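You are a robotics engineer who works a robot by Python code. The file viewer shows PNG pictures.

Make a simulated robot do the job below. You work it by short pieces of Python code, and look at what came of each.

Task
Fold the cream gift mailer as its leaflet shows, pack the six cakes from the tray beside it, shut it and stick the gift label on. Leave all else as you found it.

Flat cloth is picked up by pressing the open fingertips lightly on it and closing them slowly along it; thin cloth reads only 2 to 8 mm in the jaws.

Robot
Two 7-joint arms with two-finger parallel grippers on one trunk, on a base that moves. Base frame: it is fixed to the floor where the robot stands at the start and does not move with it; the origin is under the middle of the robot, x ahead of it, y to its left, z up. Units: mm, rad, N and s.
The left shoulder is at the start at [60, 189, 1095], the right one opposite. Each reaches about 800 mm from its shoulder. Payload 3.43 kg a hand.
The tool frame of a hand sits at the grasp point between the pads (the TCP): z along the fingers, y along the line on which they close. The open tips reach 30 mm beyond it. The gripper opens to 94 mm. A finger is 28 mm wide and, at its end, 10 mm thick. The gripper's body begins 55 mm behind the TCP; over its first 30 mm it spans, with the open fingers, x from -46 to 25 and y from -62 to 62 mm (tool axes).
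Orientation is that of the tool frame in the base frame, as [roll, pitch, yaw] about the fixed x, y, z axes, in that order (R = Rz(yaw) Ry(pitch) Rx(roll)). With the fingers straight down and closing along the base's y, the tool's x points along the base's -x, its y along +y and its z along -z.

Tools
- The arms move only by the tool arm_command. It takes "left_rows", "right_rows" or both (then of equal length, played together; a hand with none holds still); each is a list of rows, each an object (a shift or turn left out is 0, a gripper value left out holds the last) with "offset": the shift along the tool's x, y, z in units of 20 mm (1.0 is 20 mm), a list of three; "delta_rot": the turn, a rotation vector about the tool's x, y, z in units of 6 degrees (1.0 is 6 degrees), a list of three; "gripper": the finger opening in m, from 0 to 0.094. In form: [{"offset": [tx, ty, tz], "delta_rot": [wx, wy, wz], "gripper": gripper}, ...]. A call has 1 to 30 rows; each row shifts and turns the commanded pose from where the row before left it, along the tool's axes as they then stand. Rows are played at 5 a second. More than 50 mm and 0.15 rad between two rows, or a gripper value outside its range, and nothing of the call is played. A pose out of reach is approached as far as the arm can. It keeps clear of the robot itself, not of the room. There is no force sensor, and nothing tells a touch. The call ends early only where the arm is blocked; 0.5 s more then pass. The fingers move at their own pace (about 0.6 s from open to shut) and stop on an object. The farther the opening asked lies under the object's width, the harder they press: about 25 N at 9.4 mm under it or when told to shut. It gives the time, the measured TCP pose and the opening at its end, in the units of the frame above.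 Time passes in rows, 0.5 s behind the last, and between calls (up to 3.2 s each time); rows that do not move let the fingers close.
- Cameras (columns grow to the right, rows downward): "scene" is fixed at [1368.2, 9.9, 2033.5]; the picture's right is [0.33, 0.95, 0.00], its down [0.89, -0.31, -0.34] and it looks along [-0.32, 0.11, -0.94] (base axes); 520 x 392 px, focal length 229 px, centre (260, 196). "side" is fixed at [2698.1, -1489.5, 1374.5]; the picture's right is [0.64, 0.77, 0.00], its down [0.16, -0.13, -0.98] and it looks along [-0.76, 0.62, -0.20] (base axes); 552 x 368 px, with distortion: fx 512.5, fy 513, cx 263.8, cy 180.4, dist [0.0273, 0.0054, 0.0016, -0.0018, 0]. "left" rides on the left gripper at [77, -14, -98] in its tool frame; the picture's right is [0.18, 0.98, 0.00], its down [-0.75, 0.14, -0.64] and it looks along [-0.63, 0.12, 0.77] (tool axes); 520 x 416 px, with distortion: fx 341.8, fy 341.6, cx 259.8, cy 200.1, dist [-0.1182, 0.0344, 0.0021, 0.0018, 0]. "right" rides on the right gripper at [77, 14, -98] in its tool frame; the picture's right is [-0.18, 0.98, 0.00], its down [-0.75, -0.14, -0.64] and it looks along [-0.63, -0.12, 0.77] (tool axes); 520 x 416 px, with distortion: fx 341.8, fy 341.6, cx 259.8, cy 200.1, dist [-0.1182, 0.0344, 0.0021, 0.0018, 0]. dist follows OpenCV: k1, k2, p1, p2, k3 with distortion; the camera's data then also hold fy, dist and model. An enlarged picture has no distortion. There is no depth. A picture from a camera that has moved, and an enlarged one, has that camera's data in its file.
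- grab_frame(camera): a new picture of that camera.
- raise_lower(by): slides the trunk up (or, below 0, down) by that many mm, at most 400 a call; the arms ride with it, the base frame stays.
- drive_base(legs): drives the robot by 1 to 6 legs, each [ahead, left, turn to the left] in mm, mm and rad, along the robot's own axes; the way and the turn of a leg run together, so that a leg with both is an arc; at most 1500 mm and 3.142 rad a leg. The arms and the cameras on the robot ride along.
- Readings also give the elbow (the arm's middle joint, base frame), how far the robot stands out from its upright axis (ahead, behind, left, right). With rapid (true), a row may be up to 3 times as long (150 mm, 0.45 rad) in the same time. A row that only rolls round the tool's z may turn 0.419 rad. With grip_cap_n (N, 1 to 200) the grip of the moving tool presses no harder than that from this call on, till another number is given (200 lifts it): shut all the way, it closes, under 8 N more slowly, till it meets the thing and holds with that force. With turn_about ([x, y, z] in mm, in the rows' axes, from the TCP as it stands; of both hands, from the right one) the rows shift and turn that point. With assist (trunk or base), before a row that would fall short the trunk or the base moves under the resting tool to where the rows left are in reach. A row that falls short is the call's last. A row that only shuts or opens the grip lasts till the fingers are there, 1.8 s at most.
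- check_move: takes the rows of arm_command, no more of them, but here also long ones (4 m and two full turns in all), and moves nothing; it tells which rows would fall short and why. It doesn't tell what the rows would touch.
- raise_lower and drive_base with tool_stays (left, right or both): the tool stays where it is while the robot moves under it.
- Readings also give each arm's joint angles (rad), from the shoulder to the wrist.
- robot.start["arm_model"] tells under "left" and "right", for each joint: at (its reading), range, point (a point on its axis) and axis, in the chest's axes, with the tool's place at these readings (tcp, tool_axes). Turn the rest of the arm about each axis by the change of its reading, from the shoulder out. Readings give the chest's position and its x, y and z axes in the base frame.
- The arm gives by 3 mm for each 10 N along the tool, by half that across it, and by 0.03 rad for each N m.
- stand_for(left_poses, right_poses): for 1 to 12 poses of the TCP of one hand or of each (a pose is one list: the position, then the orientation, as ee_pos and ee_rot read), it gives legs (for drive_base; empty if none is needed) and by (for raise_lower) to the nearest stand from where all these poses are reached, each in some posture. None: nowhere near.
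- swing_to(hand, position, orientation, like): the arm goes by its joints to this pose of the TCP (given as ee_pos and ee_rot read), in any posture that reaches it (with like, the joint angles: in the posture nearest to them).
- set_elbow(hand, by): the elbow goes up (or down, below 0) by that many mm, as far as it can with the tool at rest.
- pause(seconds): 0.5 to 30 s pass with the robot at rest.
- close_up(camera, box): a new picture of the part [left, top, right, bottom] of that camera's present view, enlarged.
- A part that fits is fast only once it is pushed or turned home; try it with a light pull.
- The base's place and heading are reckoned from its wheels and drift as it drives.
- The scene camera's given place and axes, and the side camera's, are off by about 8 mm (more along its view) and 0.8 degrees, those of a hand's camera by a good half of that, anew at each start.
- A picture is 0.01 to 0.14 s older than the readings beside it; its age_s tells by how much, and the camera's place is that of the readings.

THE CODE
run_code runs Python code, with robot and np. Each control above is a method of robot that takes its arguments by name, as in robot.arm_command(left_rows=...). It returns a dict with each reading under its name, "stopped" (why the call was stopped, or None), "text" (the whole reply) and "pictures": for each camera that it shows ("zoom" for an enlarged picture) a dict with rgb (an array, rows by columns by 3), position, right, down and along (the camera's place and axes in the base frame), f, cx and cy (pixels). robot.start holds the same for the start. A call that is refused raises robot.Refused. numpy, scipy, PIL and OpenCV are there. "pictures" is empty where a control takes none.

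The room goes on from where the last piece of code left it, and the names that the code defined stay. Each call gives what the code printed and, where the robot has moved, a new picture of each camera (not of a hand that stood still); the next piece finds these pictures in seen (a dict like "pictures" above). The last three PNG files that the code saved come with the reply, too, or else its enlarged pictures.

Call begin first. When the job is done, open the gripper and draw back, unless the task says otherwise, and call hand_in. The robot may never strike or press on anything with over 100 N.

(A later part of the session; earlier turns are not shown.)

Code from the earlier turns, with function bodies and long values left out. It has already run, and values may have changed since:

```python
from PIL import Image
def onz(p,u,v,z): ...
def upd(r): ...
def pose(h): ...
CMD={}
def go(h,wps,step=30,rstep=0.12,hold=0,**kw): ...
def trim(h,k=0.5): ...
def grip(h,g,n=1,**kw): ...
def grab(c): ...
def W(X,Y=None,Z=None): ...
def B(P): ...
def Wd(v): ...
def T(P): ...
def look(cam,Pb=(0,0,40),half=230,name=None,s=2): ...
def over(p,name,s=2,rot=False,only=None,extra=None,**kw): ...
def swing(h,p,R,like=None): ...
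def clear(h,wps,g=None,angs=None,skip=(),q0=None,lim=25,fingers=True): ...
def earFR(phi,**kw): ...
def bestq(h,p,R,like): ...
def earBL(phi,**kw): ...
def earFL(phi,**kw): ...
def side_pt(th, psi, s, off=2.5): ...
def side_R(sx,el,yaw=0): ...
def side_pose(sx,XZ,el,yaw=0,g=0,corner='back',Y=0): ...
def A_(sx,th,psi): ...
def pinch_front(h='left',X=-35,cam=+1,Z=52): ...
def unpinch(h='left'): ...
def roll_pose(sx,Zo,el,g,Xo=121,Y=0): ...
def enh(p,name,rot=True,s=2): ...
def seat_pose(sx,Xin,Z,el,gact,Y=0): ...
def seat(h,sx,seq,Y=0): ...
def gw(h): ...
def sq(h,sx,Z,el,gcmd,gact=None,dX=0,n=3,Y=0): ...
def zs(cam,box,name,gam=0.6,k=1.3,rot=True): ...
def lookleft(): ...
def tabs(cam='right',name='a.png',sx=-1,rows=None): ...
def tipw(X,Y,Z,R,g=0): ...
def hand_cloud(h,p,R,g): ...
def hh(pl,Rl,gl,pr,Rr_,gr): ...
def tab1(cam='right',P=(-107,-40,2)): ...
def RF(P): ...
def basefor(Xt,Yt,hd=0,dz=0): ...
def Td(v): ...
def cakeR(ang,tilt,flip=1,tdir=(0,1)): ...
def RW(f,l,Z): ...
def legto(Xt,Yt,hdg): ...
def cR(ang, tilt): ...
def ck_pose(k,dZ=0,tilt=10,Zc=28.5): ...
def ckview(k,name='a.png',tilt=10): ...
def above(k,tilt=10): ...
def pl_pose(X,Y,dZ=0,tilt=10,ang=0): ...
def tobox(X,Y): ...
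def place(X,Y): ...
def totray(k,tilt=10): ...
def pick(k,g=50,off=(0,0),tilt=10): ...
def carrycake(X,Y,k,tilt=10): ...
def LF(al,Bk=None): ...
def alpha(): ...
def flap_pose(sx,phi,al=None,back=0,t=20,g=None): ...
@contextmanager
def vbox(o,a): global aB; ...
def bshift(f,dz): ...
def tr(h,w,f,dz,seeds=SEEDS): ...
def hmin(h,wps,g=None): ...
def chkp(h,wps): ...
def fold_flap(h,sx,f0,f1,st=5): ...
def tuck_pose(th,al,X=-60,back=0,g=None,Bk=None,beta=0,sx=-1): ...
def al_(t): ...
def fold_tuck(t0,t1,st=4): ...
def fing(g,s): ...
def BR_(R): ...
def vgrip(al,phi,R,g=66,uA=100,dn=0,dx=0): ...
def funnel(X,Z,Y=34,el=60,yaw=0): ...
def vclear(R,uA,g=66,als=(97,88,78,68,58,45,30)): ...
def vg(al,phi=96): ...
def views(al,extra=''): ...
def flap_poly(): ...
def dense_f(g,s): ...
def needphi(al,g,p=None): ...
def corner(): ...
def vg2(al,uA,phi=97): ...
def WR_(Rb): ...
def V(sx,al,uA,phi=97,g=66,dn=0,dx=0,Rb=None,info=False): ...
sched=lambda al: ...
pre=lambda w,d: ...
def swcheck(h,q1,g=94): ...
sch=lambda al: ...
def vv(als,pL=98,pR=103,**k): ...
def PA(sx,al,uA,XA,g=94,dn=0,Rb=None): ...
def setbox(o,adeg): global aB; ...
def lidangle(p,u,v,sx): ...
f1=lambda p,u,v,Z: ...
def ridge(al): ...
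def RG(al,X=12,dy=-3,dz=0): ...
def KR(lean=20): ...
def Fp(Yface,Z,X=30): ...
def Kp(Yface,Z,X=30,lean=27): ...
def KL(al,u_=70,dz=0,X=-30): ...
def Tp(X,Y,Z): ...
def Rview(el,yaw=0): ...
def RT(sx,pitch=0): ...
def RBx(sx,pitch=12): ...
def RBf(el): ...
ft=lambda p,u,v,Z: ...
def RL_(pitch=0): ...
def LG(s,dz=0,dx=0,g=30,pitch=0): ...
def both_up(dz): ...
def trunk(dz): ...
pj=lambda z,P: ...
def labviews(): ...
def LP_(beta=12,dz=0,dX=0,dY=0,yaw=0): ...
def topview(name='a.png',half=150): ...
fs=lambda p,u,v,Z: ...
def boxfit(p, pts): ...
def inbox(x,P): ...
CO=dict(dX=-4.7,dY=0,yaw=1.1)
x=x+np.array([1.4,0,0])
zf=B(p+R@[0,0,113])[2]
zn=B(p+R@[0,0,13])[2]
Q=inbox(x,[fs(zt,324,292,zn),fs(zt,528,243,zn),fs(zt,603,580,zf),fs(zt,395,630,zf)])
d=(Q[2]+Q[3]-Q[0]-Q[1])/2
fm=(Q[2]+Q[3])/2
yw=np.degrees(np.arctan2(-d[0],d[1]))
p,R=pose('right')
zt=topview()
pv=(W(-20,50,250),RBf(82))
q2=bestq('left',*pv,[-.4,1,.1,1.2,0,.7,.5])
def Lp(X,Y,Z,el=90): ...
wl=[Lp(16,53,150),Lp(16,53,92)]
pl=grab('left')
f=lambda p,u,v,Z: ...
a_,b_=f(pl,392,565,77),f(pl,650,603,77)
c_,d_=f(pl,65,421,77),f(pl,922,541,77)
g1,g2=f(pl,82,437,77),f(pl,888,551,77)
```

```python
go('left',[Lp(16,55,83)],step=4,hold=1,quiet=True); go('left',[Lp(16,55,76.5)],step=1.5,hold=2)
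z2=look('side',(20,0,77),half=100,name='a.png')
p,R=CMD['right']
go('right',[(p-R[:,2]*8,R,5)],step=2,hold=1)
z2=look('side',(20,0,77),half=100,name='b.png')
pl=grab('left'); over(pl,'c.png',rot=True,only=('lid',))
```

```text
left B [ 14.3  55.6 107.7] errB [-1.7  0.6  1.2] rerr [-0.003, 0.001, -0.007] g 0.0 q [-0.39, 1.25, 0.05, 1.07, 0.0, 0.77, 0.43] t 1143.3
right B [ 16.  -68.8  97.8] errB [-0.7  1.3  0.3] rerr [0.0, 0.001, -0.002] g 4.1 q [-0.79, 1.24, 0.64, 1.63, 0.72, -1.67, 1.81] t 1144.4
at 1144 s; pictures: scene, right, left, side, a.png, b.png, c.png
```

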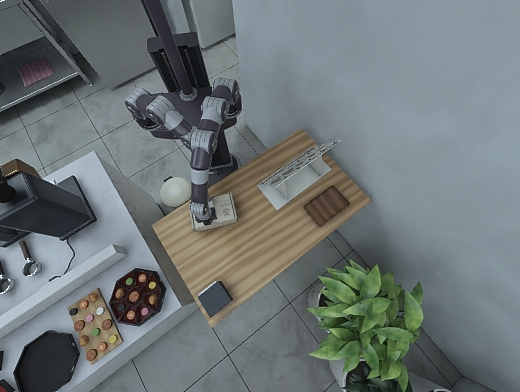

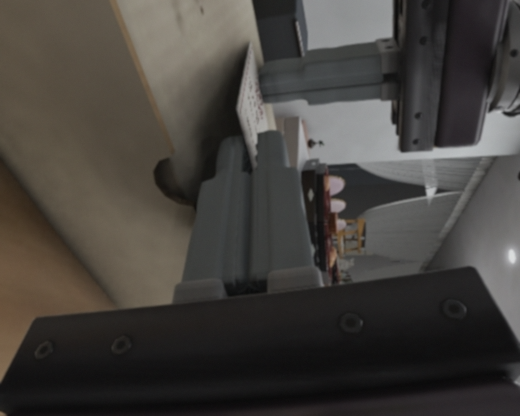

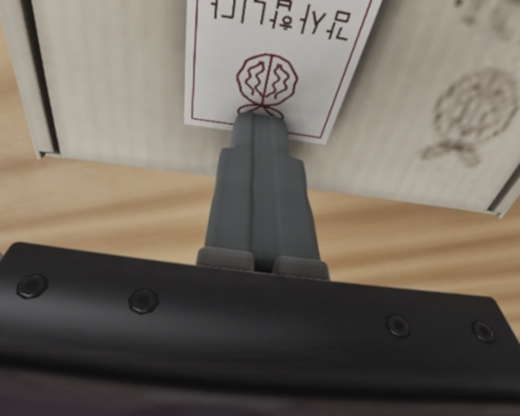

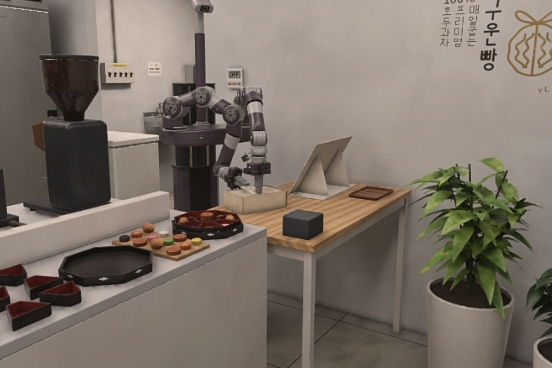

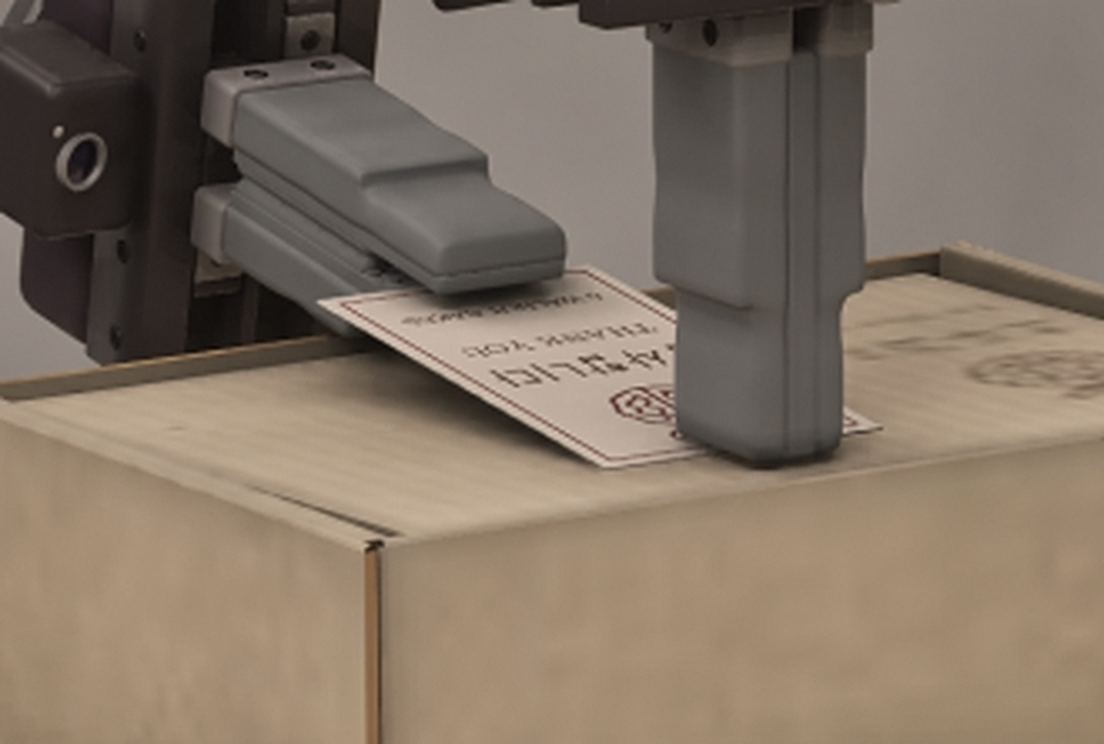

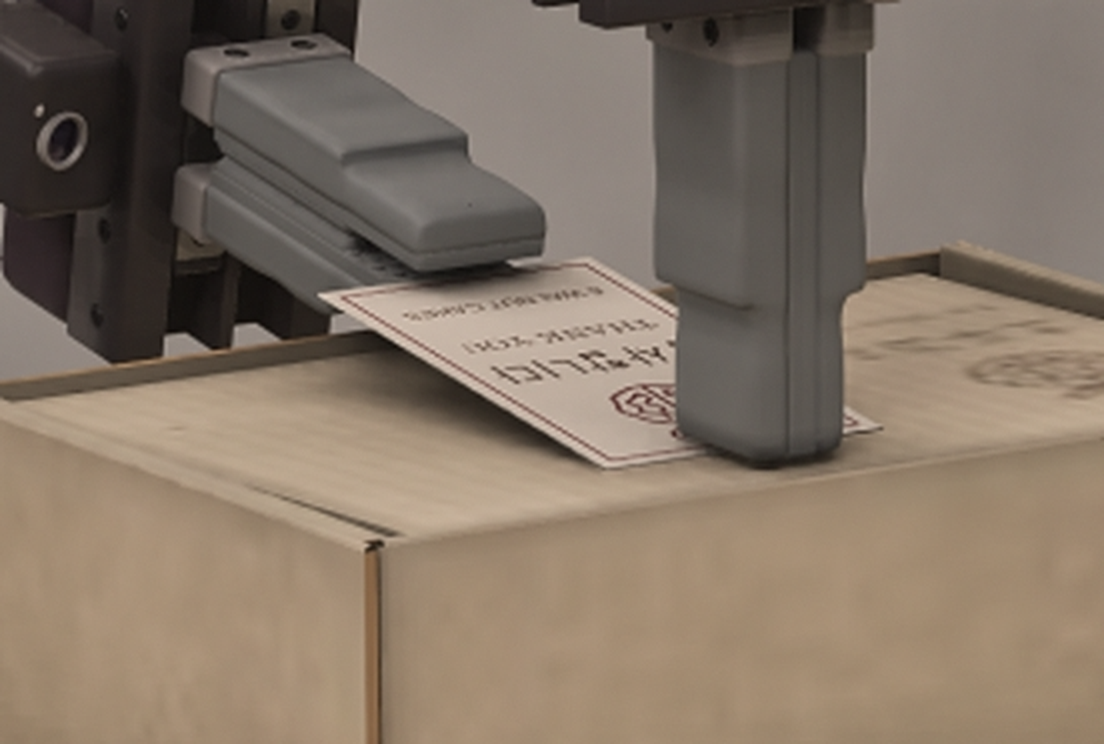

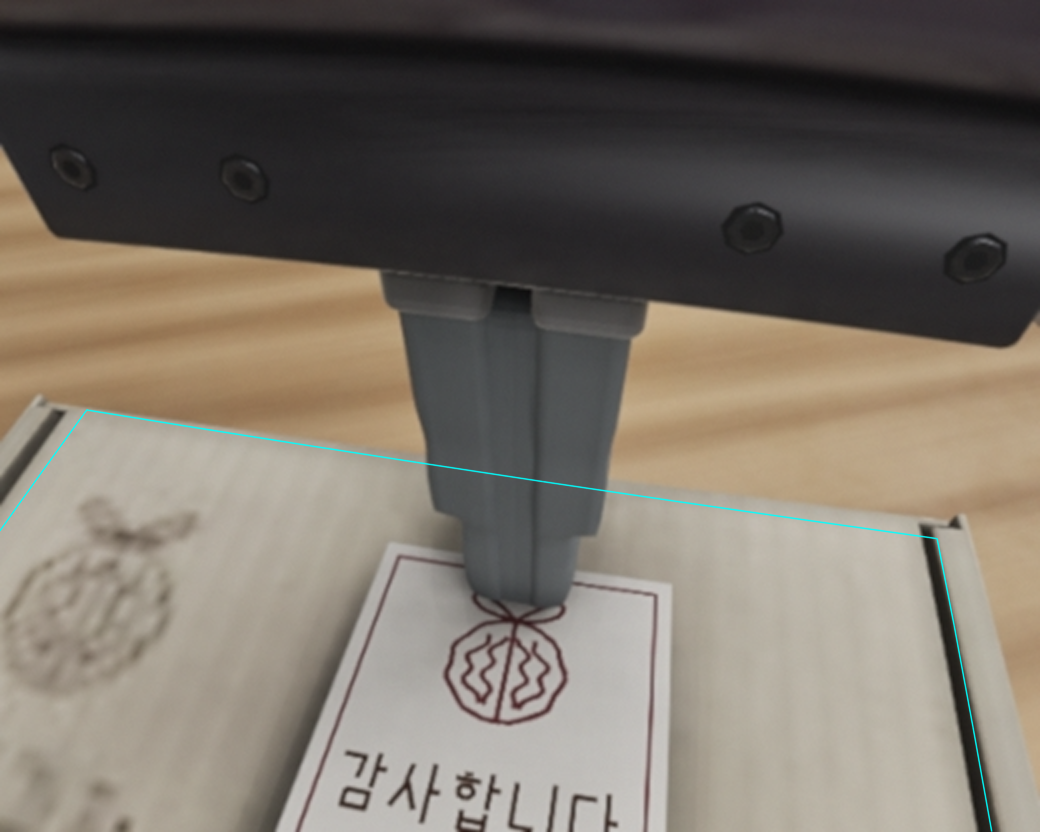

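```python
p,R=CMD['right']
go('right',[(p-R[:,2]*18,R,5)],step=2,hold=2)
z2=look('side',(20,0,77),half=100,name='b.png')
pl=grab('left'); over(pl,'c.png',rot=True,only=('lid',))
```

```text
right B [ 15.8 -86.5 100.8] errB [-1.2  1.3  0.2] rerr [0.0, 0.001, -0.002] g 4.0 q [-0.84, 1.24, 0.61, 1.7, 0.78, -1.7, 1.87] t 1146.7
at 1147 s; pictures: scene, right, side, b.png, c.png
```

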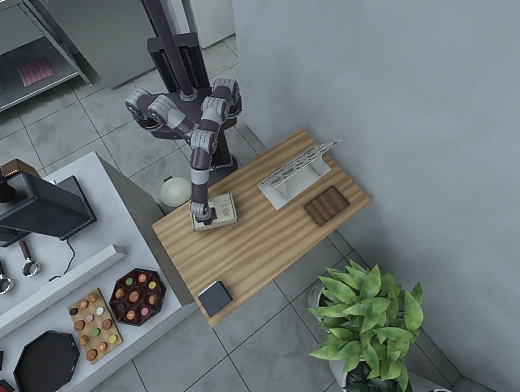

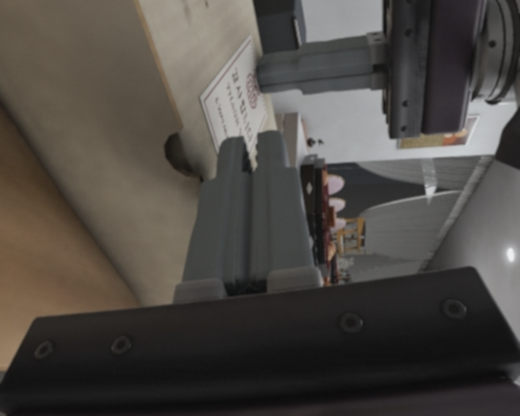

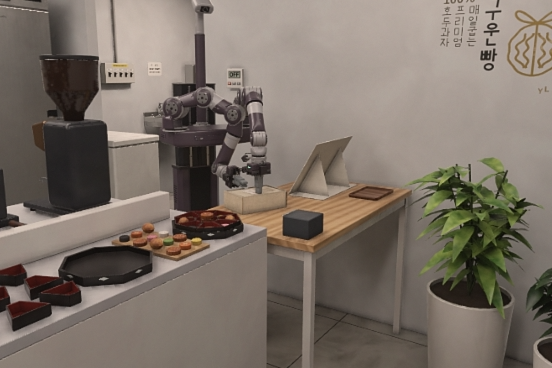

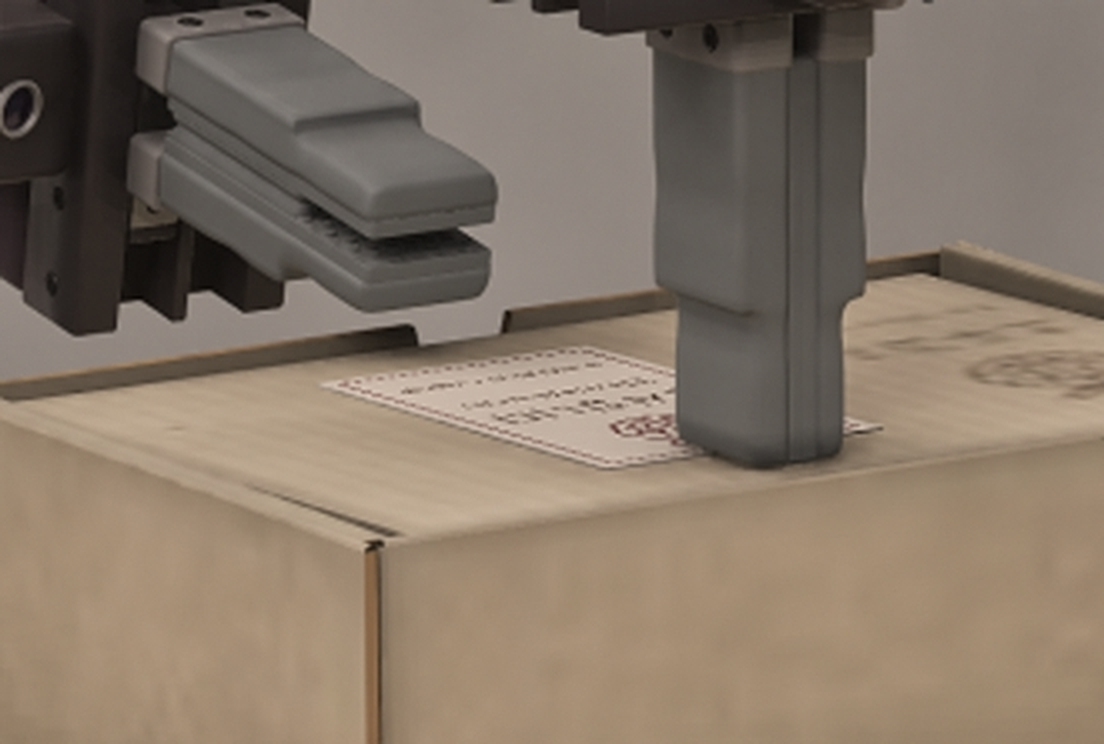

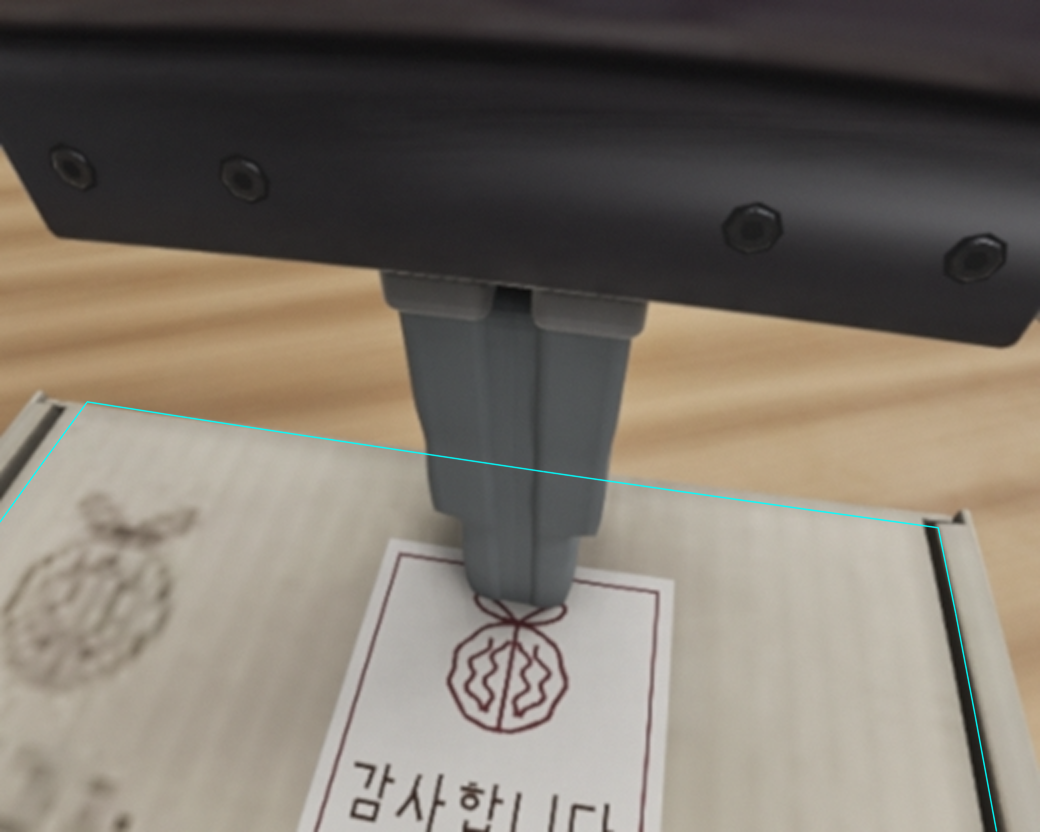

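```python
p,R=CMD['right']
wr=[(p+Wd([0,-12,30]),R,30),(p+Wd([190,-10,90]),R,60)]
print(chkp('right',wr),hmin('right',wr)); clear('right',wr,lim=40)
go('right',wr,step=20,quiet=True)
go('left',[Lp(16,55,88)],step=4,quiet=True)
def press(X,Y,d=4.5,hold=4):
    zs_=76.8-(79-Y)*0.028
    go('left',[Lp(X,Y,86)],step=15,hold=1,quiet=True); go('left',[Lp(X,Y,zs_+2),Lp(X,Y,zs_-d)],step=2.5,hold=hold); go('left',[Lp(X,Y,86)],step=5,quiet=True)
print(hmin('left',[Lp(16,-30,75)]))
press(16.5,4)
z2=look('side',(20,0,77),half=130,name='b.png')
```

```text
every row is in reach (5) 20
right clear: {('finger', 'F'): (10, 0), ('finger', 'lid'): (12, 0), ('finger', 'tuck'): (12, 0), ('finger', 'IR'): (31, 1), ('finger', 'FR'): (34, 1), ('finger', 'LR'): (37, 1), ('finger', 'SR'): (33, 1)}
71
left B [ 15.5   4.1 105.9] errB [-1.   0.1  5.7] rerr [0.007, 0.001, -0.005] g 0.0 q [-0.43, 1.05, 0.27, 1.24, -0.0, 0.58, 0.48] t 1155.9
at 1157 s; pictures: scene, right, left, side, b.png
```

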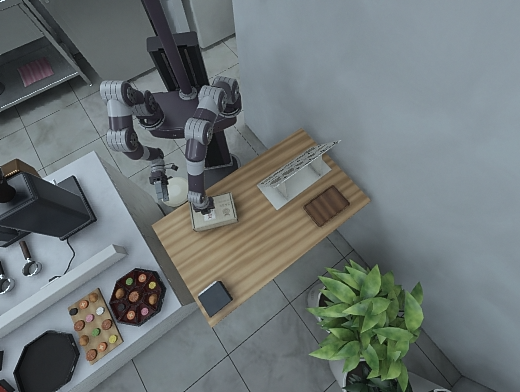

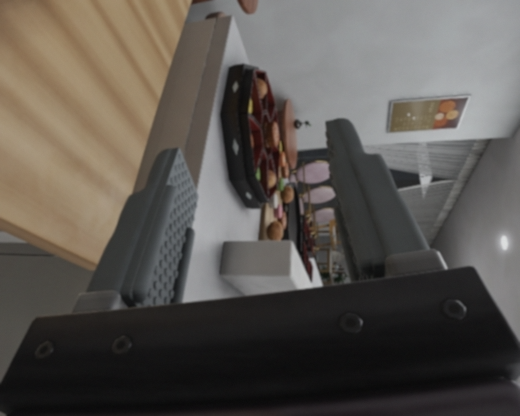

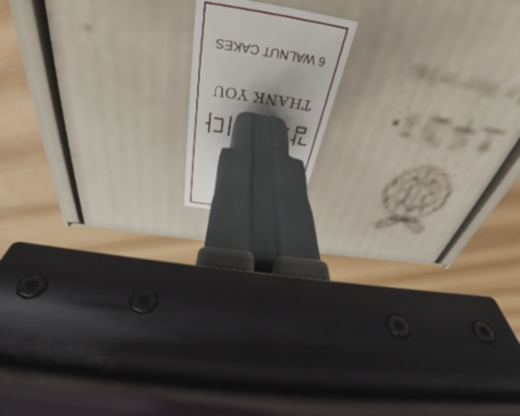

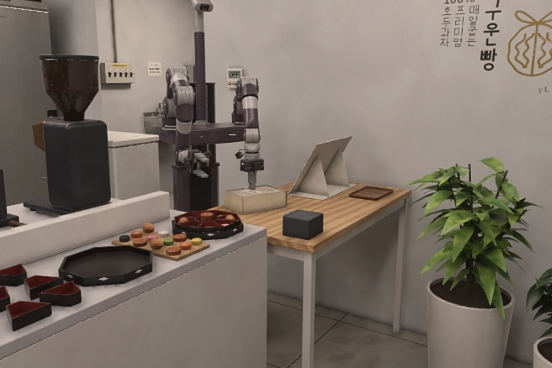

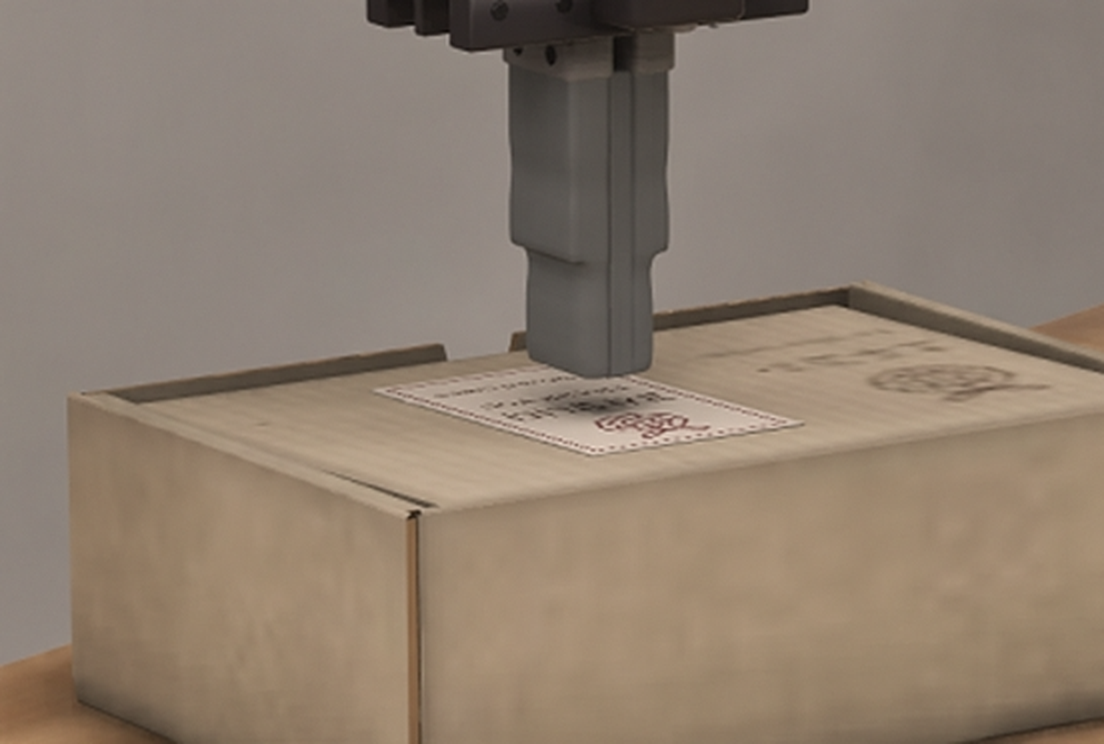

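```python
for X,Y in ((16.5,37),(0,38),(33,38),(33,4),(0,4),(16.5,-29),(0,-30),(33,-30)): press(X,Y,d=3.2,hold=3)
go('left',[Lp(16,-20,130),Lp(10,-35,185)],step=20,hold=2)
pl=grab('left'); zfin=zs('left',[60,0,480,300],'a.png',0.8,1.05); z2=look('side',(20,0,60),half=170,name='b.png')
```

```text
left B [ 16.8  37.3 106.7] errB [0.3 0.3 4.3] rerr [0.003, -0.001, -0.004] g 0.0 q [-0.4, 1.16, 0.2, 1.08, -0.0, 0.7, 0.44] t 1160.3
left B [ -2.1  38.5 106.4] errB [-2.1  0.5  3.9] rerr [0.004, -0.001, -0.004] g 0.0 q [-0.37, 1.13, 0.22, 1.11, -0.0, 0.67, 0.41] t 1164.2
left B [ 31.7  37.3 107. ] errB [-1.3 -0.7  4.5] rerr [0.003, 0.002, -0.004] g 0.0 q [-0.43, 1.19, 0.18, 1.03, -0.0, 0.73, 0.48] t 1168.4
left B [ 31.4   3.8 106.7] errB [-1.6 -0.2  5.2] rerr [0.004, 0.002, -0.003] g 0.0 q [-0.46, 1.07, 0.27, 1.19, -0.0, 0.61, 0.5] t 1172.4
left B [ -1.4   4.4 105.6] errB [-1.4  0.4  4.1] rerr [0.004, -0.001, -0.004] g 0.0 q [-0.4, 1.02, 0.3, 1.25, -0.0, 0.56, 0.44] t 1176.5
left B [ 15.8 -29.  105.2] errB [-0.7  0.   4.6] rerr [0.003, 0.002, -0.002] g 0.0 q [-0.47, 0.95, 0.36, 1.34, -0.01, 0.49, 0.51] t 1180.8
left B [ -0.3 -30.4 104.2] errB [-0.3 -0.4  3.7] rerr [0.002, 0.002, -0.004] g 0.0 q [-0.43, 0.93, 0.38, 1.37, -0.0, 0.46, 0.48] t 1185.0
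left B [ 31.6 -30.1 105.5] errB [-1.4 -0.1  5. ] rerr [0.004, 0.001, -0.004] g 0.0 q [-0.5, 0.97, 0.35, 1.31, -0.0, 0.51, 0.54] t 1189.6
left B [  8.1 -32.6 214.3] errB [-1.9  2.4 -0.7] rerr [-0.001, 0.003, -0.002] g 0.0 q [-0.46, 0.67, 0.33, 1.5, -0.0, 0.65, 0.5] t 1192.5
at 1192 s; pictures: scene, left, side, a.png, b.png
```

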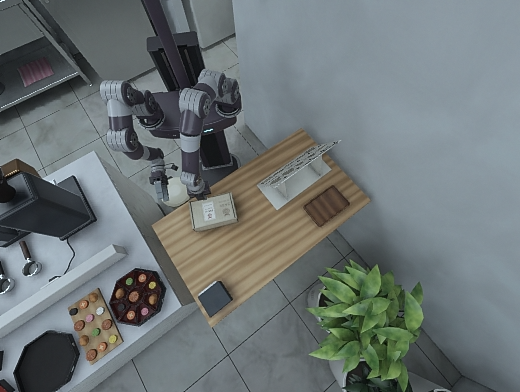

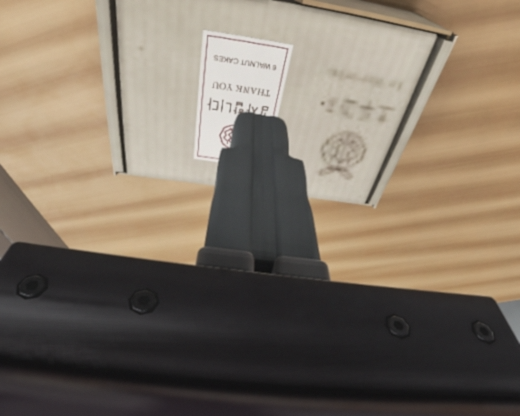

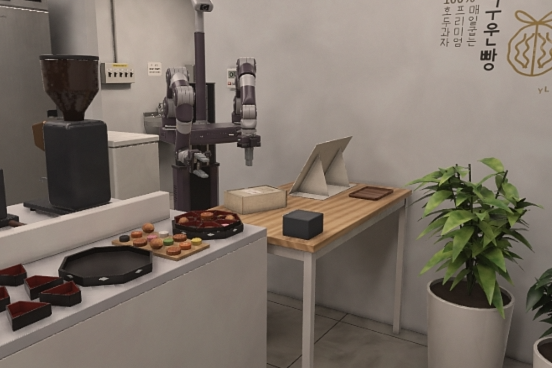

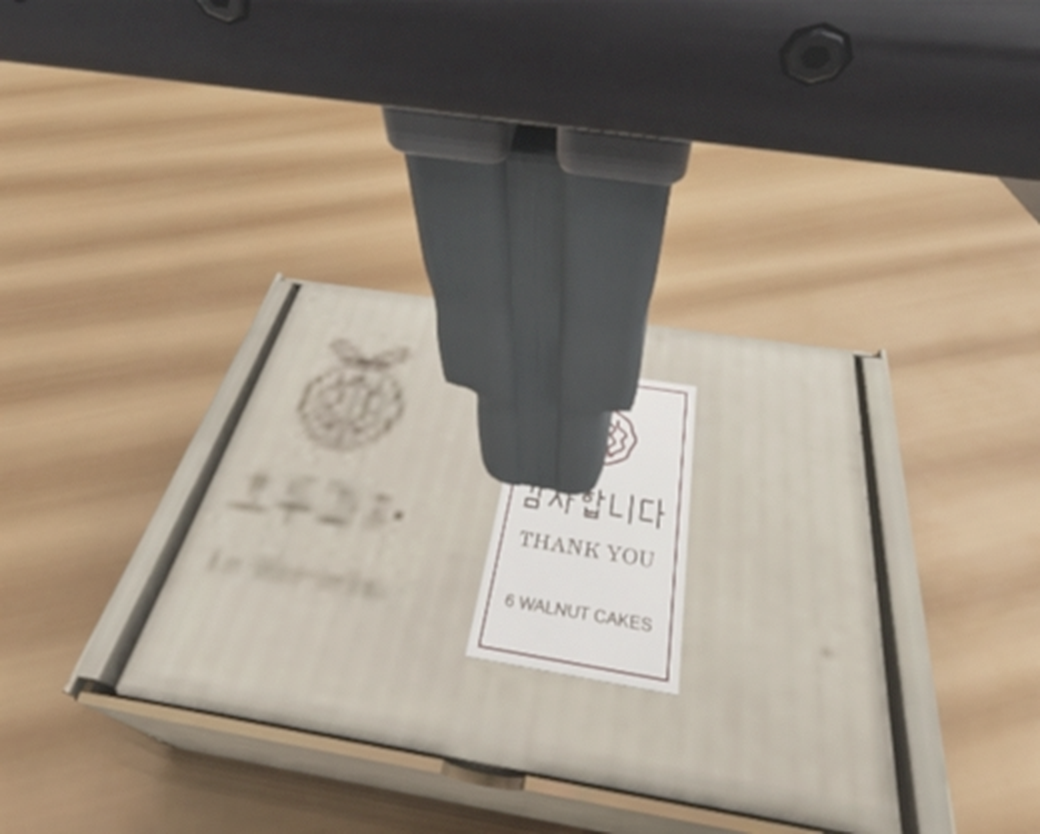

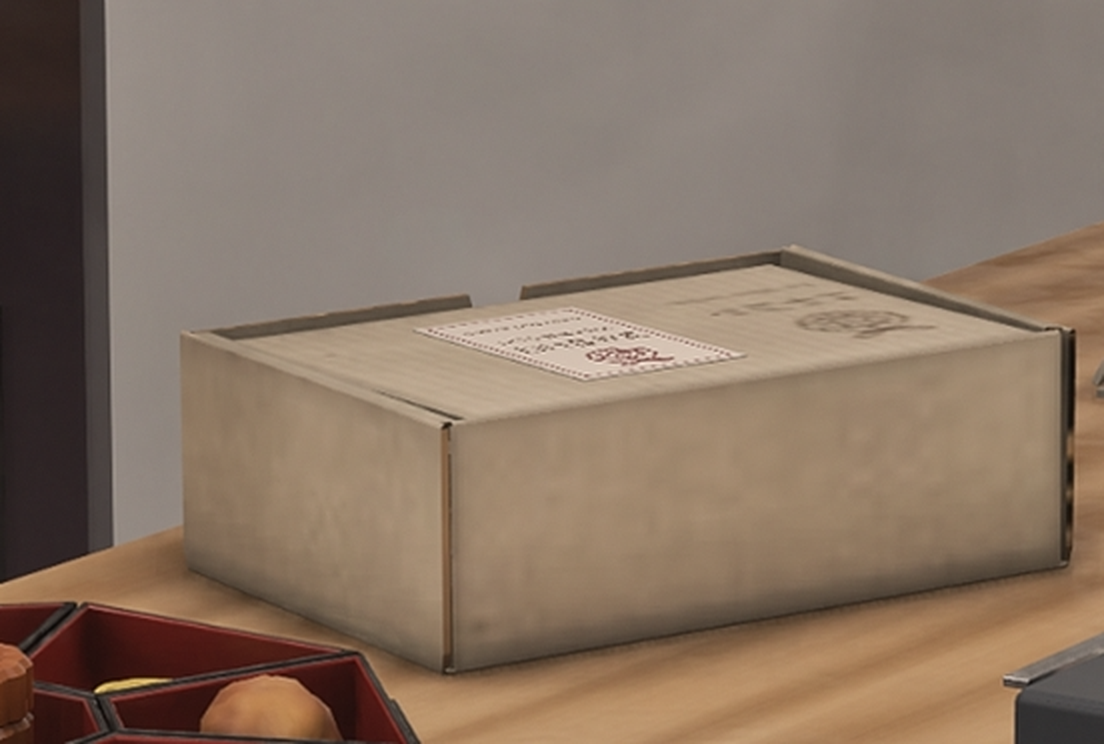

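```python
wl=[(W(-60,-70,290),RBf(85),70)]
print(chkp('left',wl),hmin('left',wl)); clear('left',wl,lim=60)
go('left',wl,hold=2); grip('right',70)
upd(robot.pause(seconds=15))
ps=grab('scene'); pd=grab('side')
def pair(cam,p,box,name,s):
    a=np.asarray(robot.start['pictures'][cam]['rgb']).astype(np.uint8); b=np.asarray(p['rgb']).astype(np.uint8)
    l,t,r_,bt=box; im=np.concatenate([a[t:bt,l:r_],b[t:bt,l:r_]],0 if (r_-l)>(bt-t)*1.3 else 1)
    Image.fromarray(im).resize((int(im.shape[1]*s),int(im.shape[0]*s)),Image.LANCZOS).save(name)
pair('scene',ps,(40,110,400,370),'a.png',2.4); pair('side',pd,(90,120,440,290),'b.png',3)
zt=topview('c.png',half=170)
```

```text
every row is in reach (2) 111
left clear: {}
left B [-60.5 -69.4 288.6] errB [-0.5  0.6 -1.4] rerr [-0.001, 0.003, -0.002] g 70.5 q [-0.36, 0.3, 0.37, 1.82, -0.06, 0.58, 0.45] t 1193.9
right B [203.9 -96.9 189.4] errB [-3.   1.  -1.2] rerr [-0.003, -0.002, -0.001] g 70.1 q [0.2, 0.55, 1.33, 1.69, -0.26, -1.81, 1.46] t 1194.4
at 1209 s; pictures: scene, right, left, side, a.png, b.png, c.png
```

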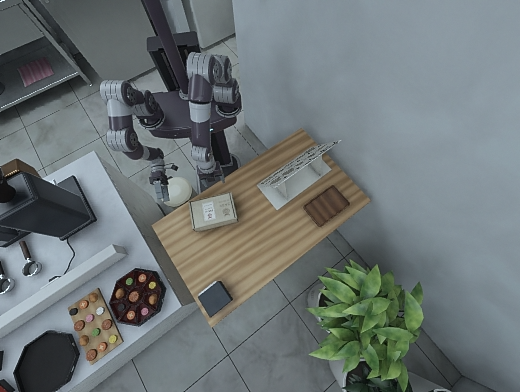

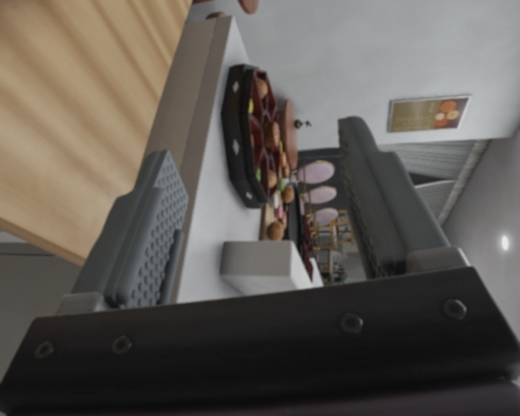

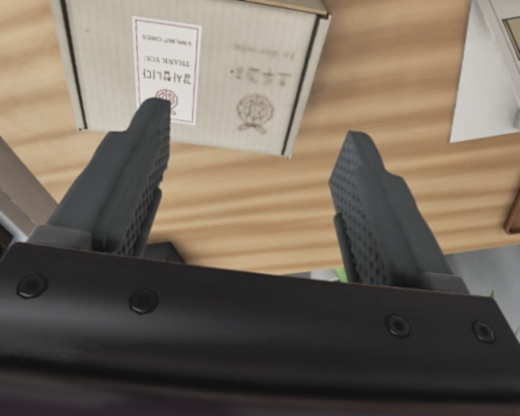

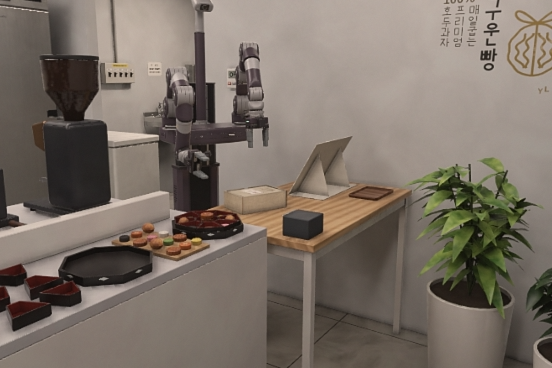

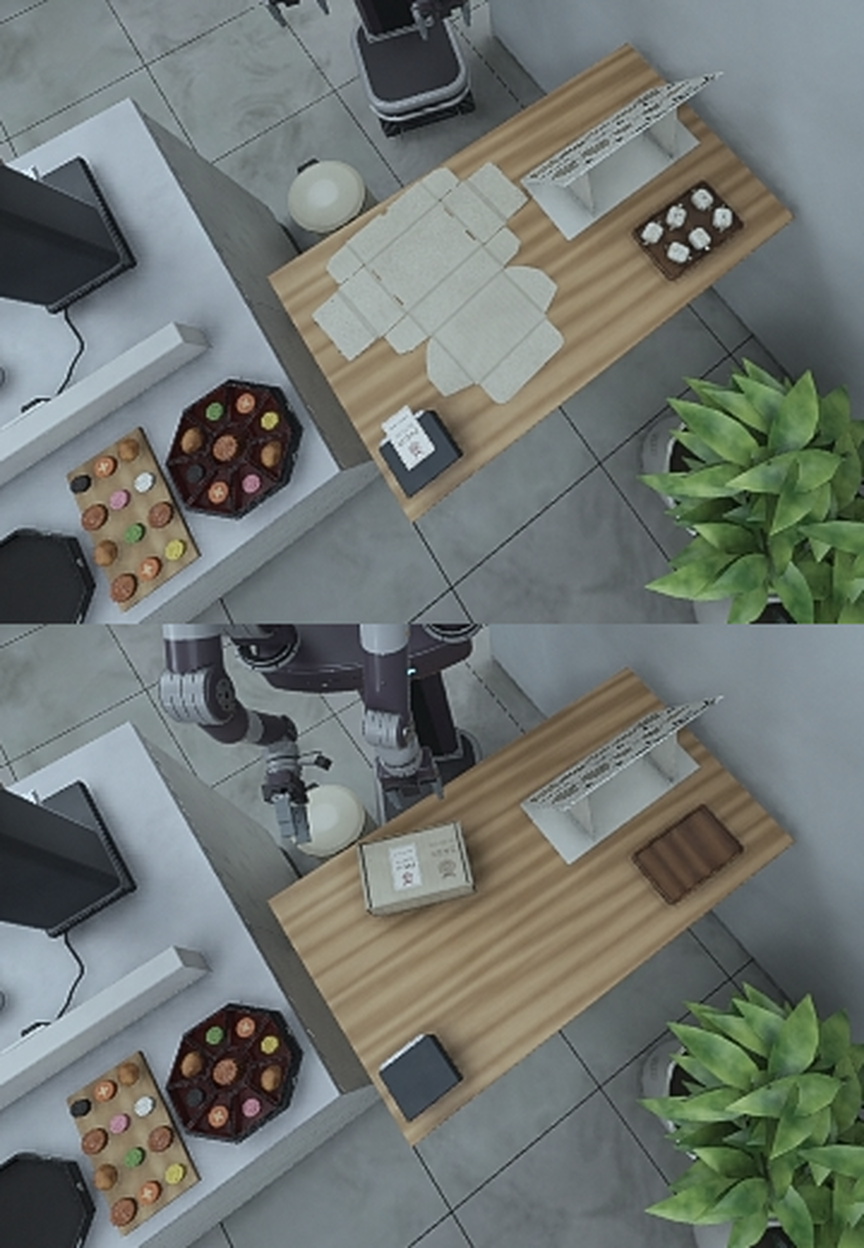

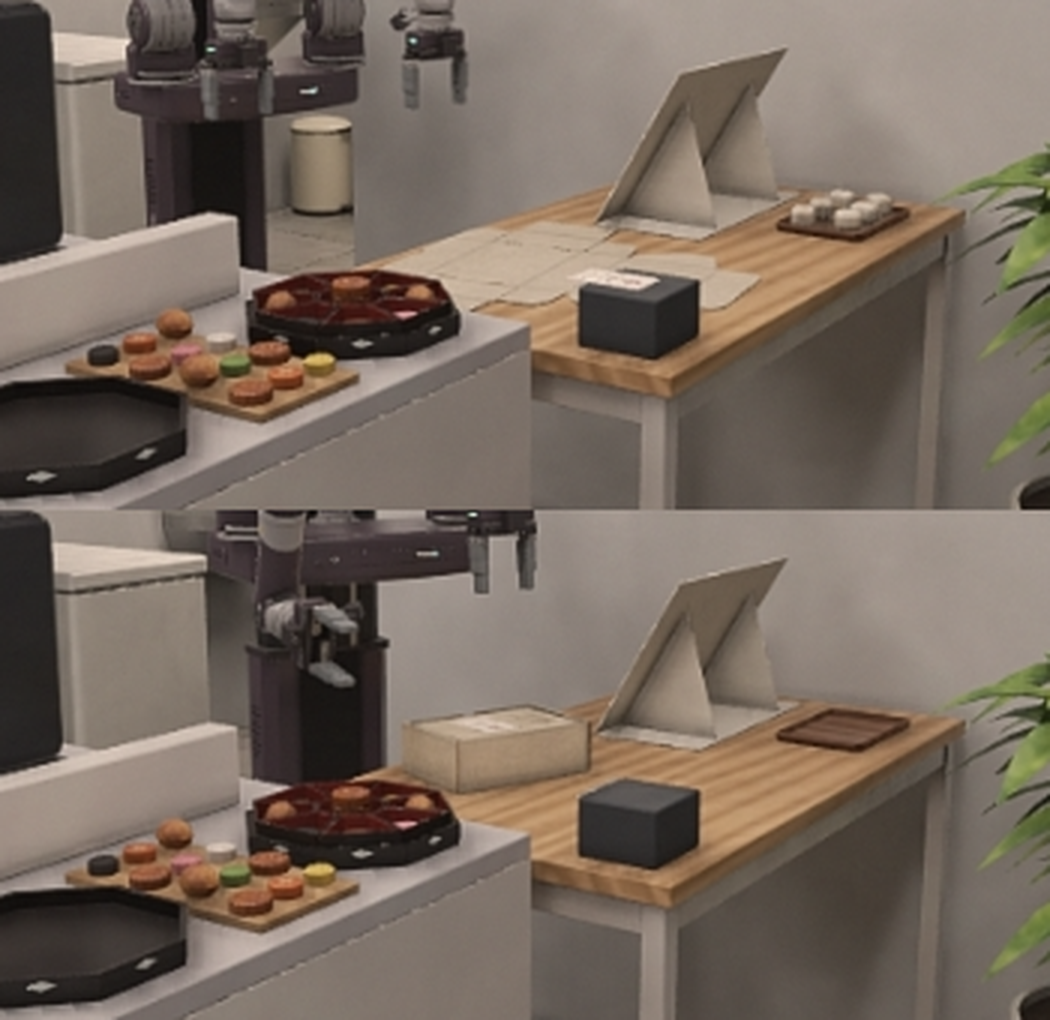

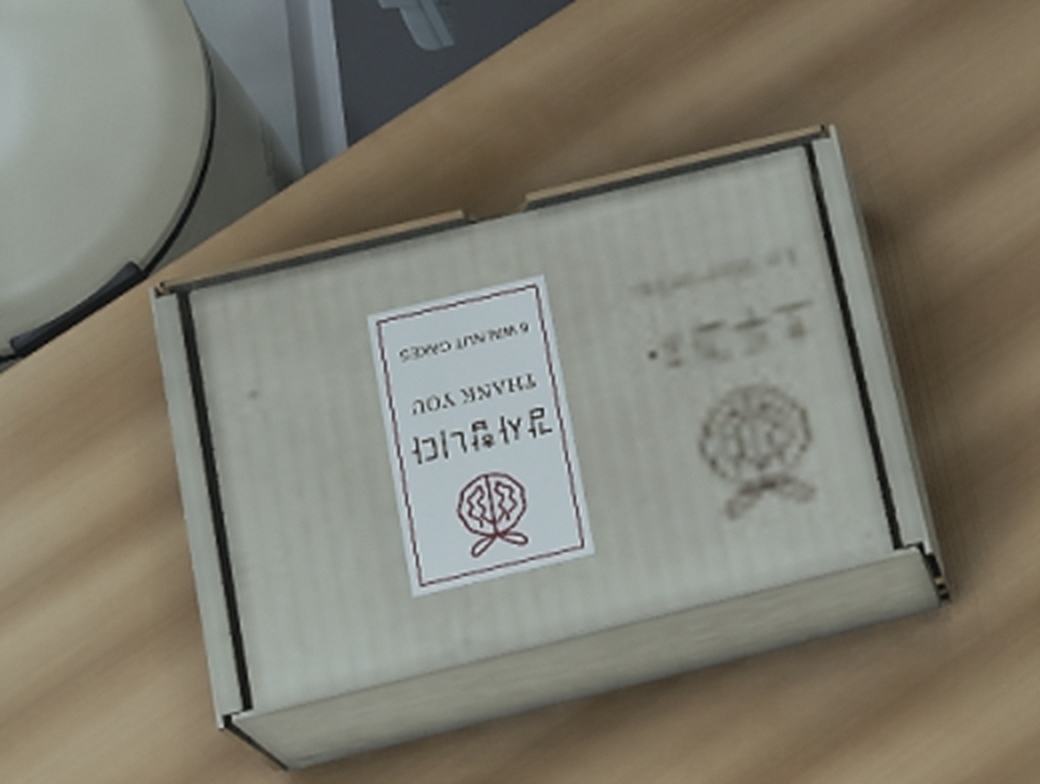

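```python
x=boxfit(zt,[(149,286,(117.5,-77)),(835,124,(-117.5,-77)),(932,551,(-117.5,77)),(219,727,(117.5,77))])
Q=inbox(x,[fs(zt,367,316,73.5),fs(zt,542,274,73.5),fs(zt,595,553,76.3),fs(zt,412,597,76.3)]); d=(Q[2]+Q[3]-Q[0]-Q[1])/2
print(np.round(Q,1),'centre',np.round(Q.mean(0),1),'yaw',round(np.degrees(np.arctan2(-d[0],d[1])),1))
print('nearest corner from table edge',round(min(T(W(sx*117.5,sy*77,0))[1] for sx in(-1,1) for sy in(-1,1))))
```

```text
box [1.2 1.5] 0.17 res [-0.3  0.2  0.1  0.1  0.2 -0.1 -0.  -0.1]
[[ 49.1 -49.9]
 [-10.6 -50. ]
 [-10.5  50.3]
 [ 50.1  50. ]] centre [19.5  0.1] yaw -0.3
nearest corner from table edge 37
at 1209 s; pictures: none, as the robot has not moved
```

Request:
hand_in()

```text
Handed in.
```

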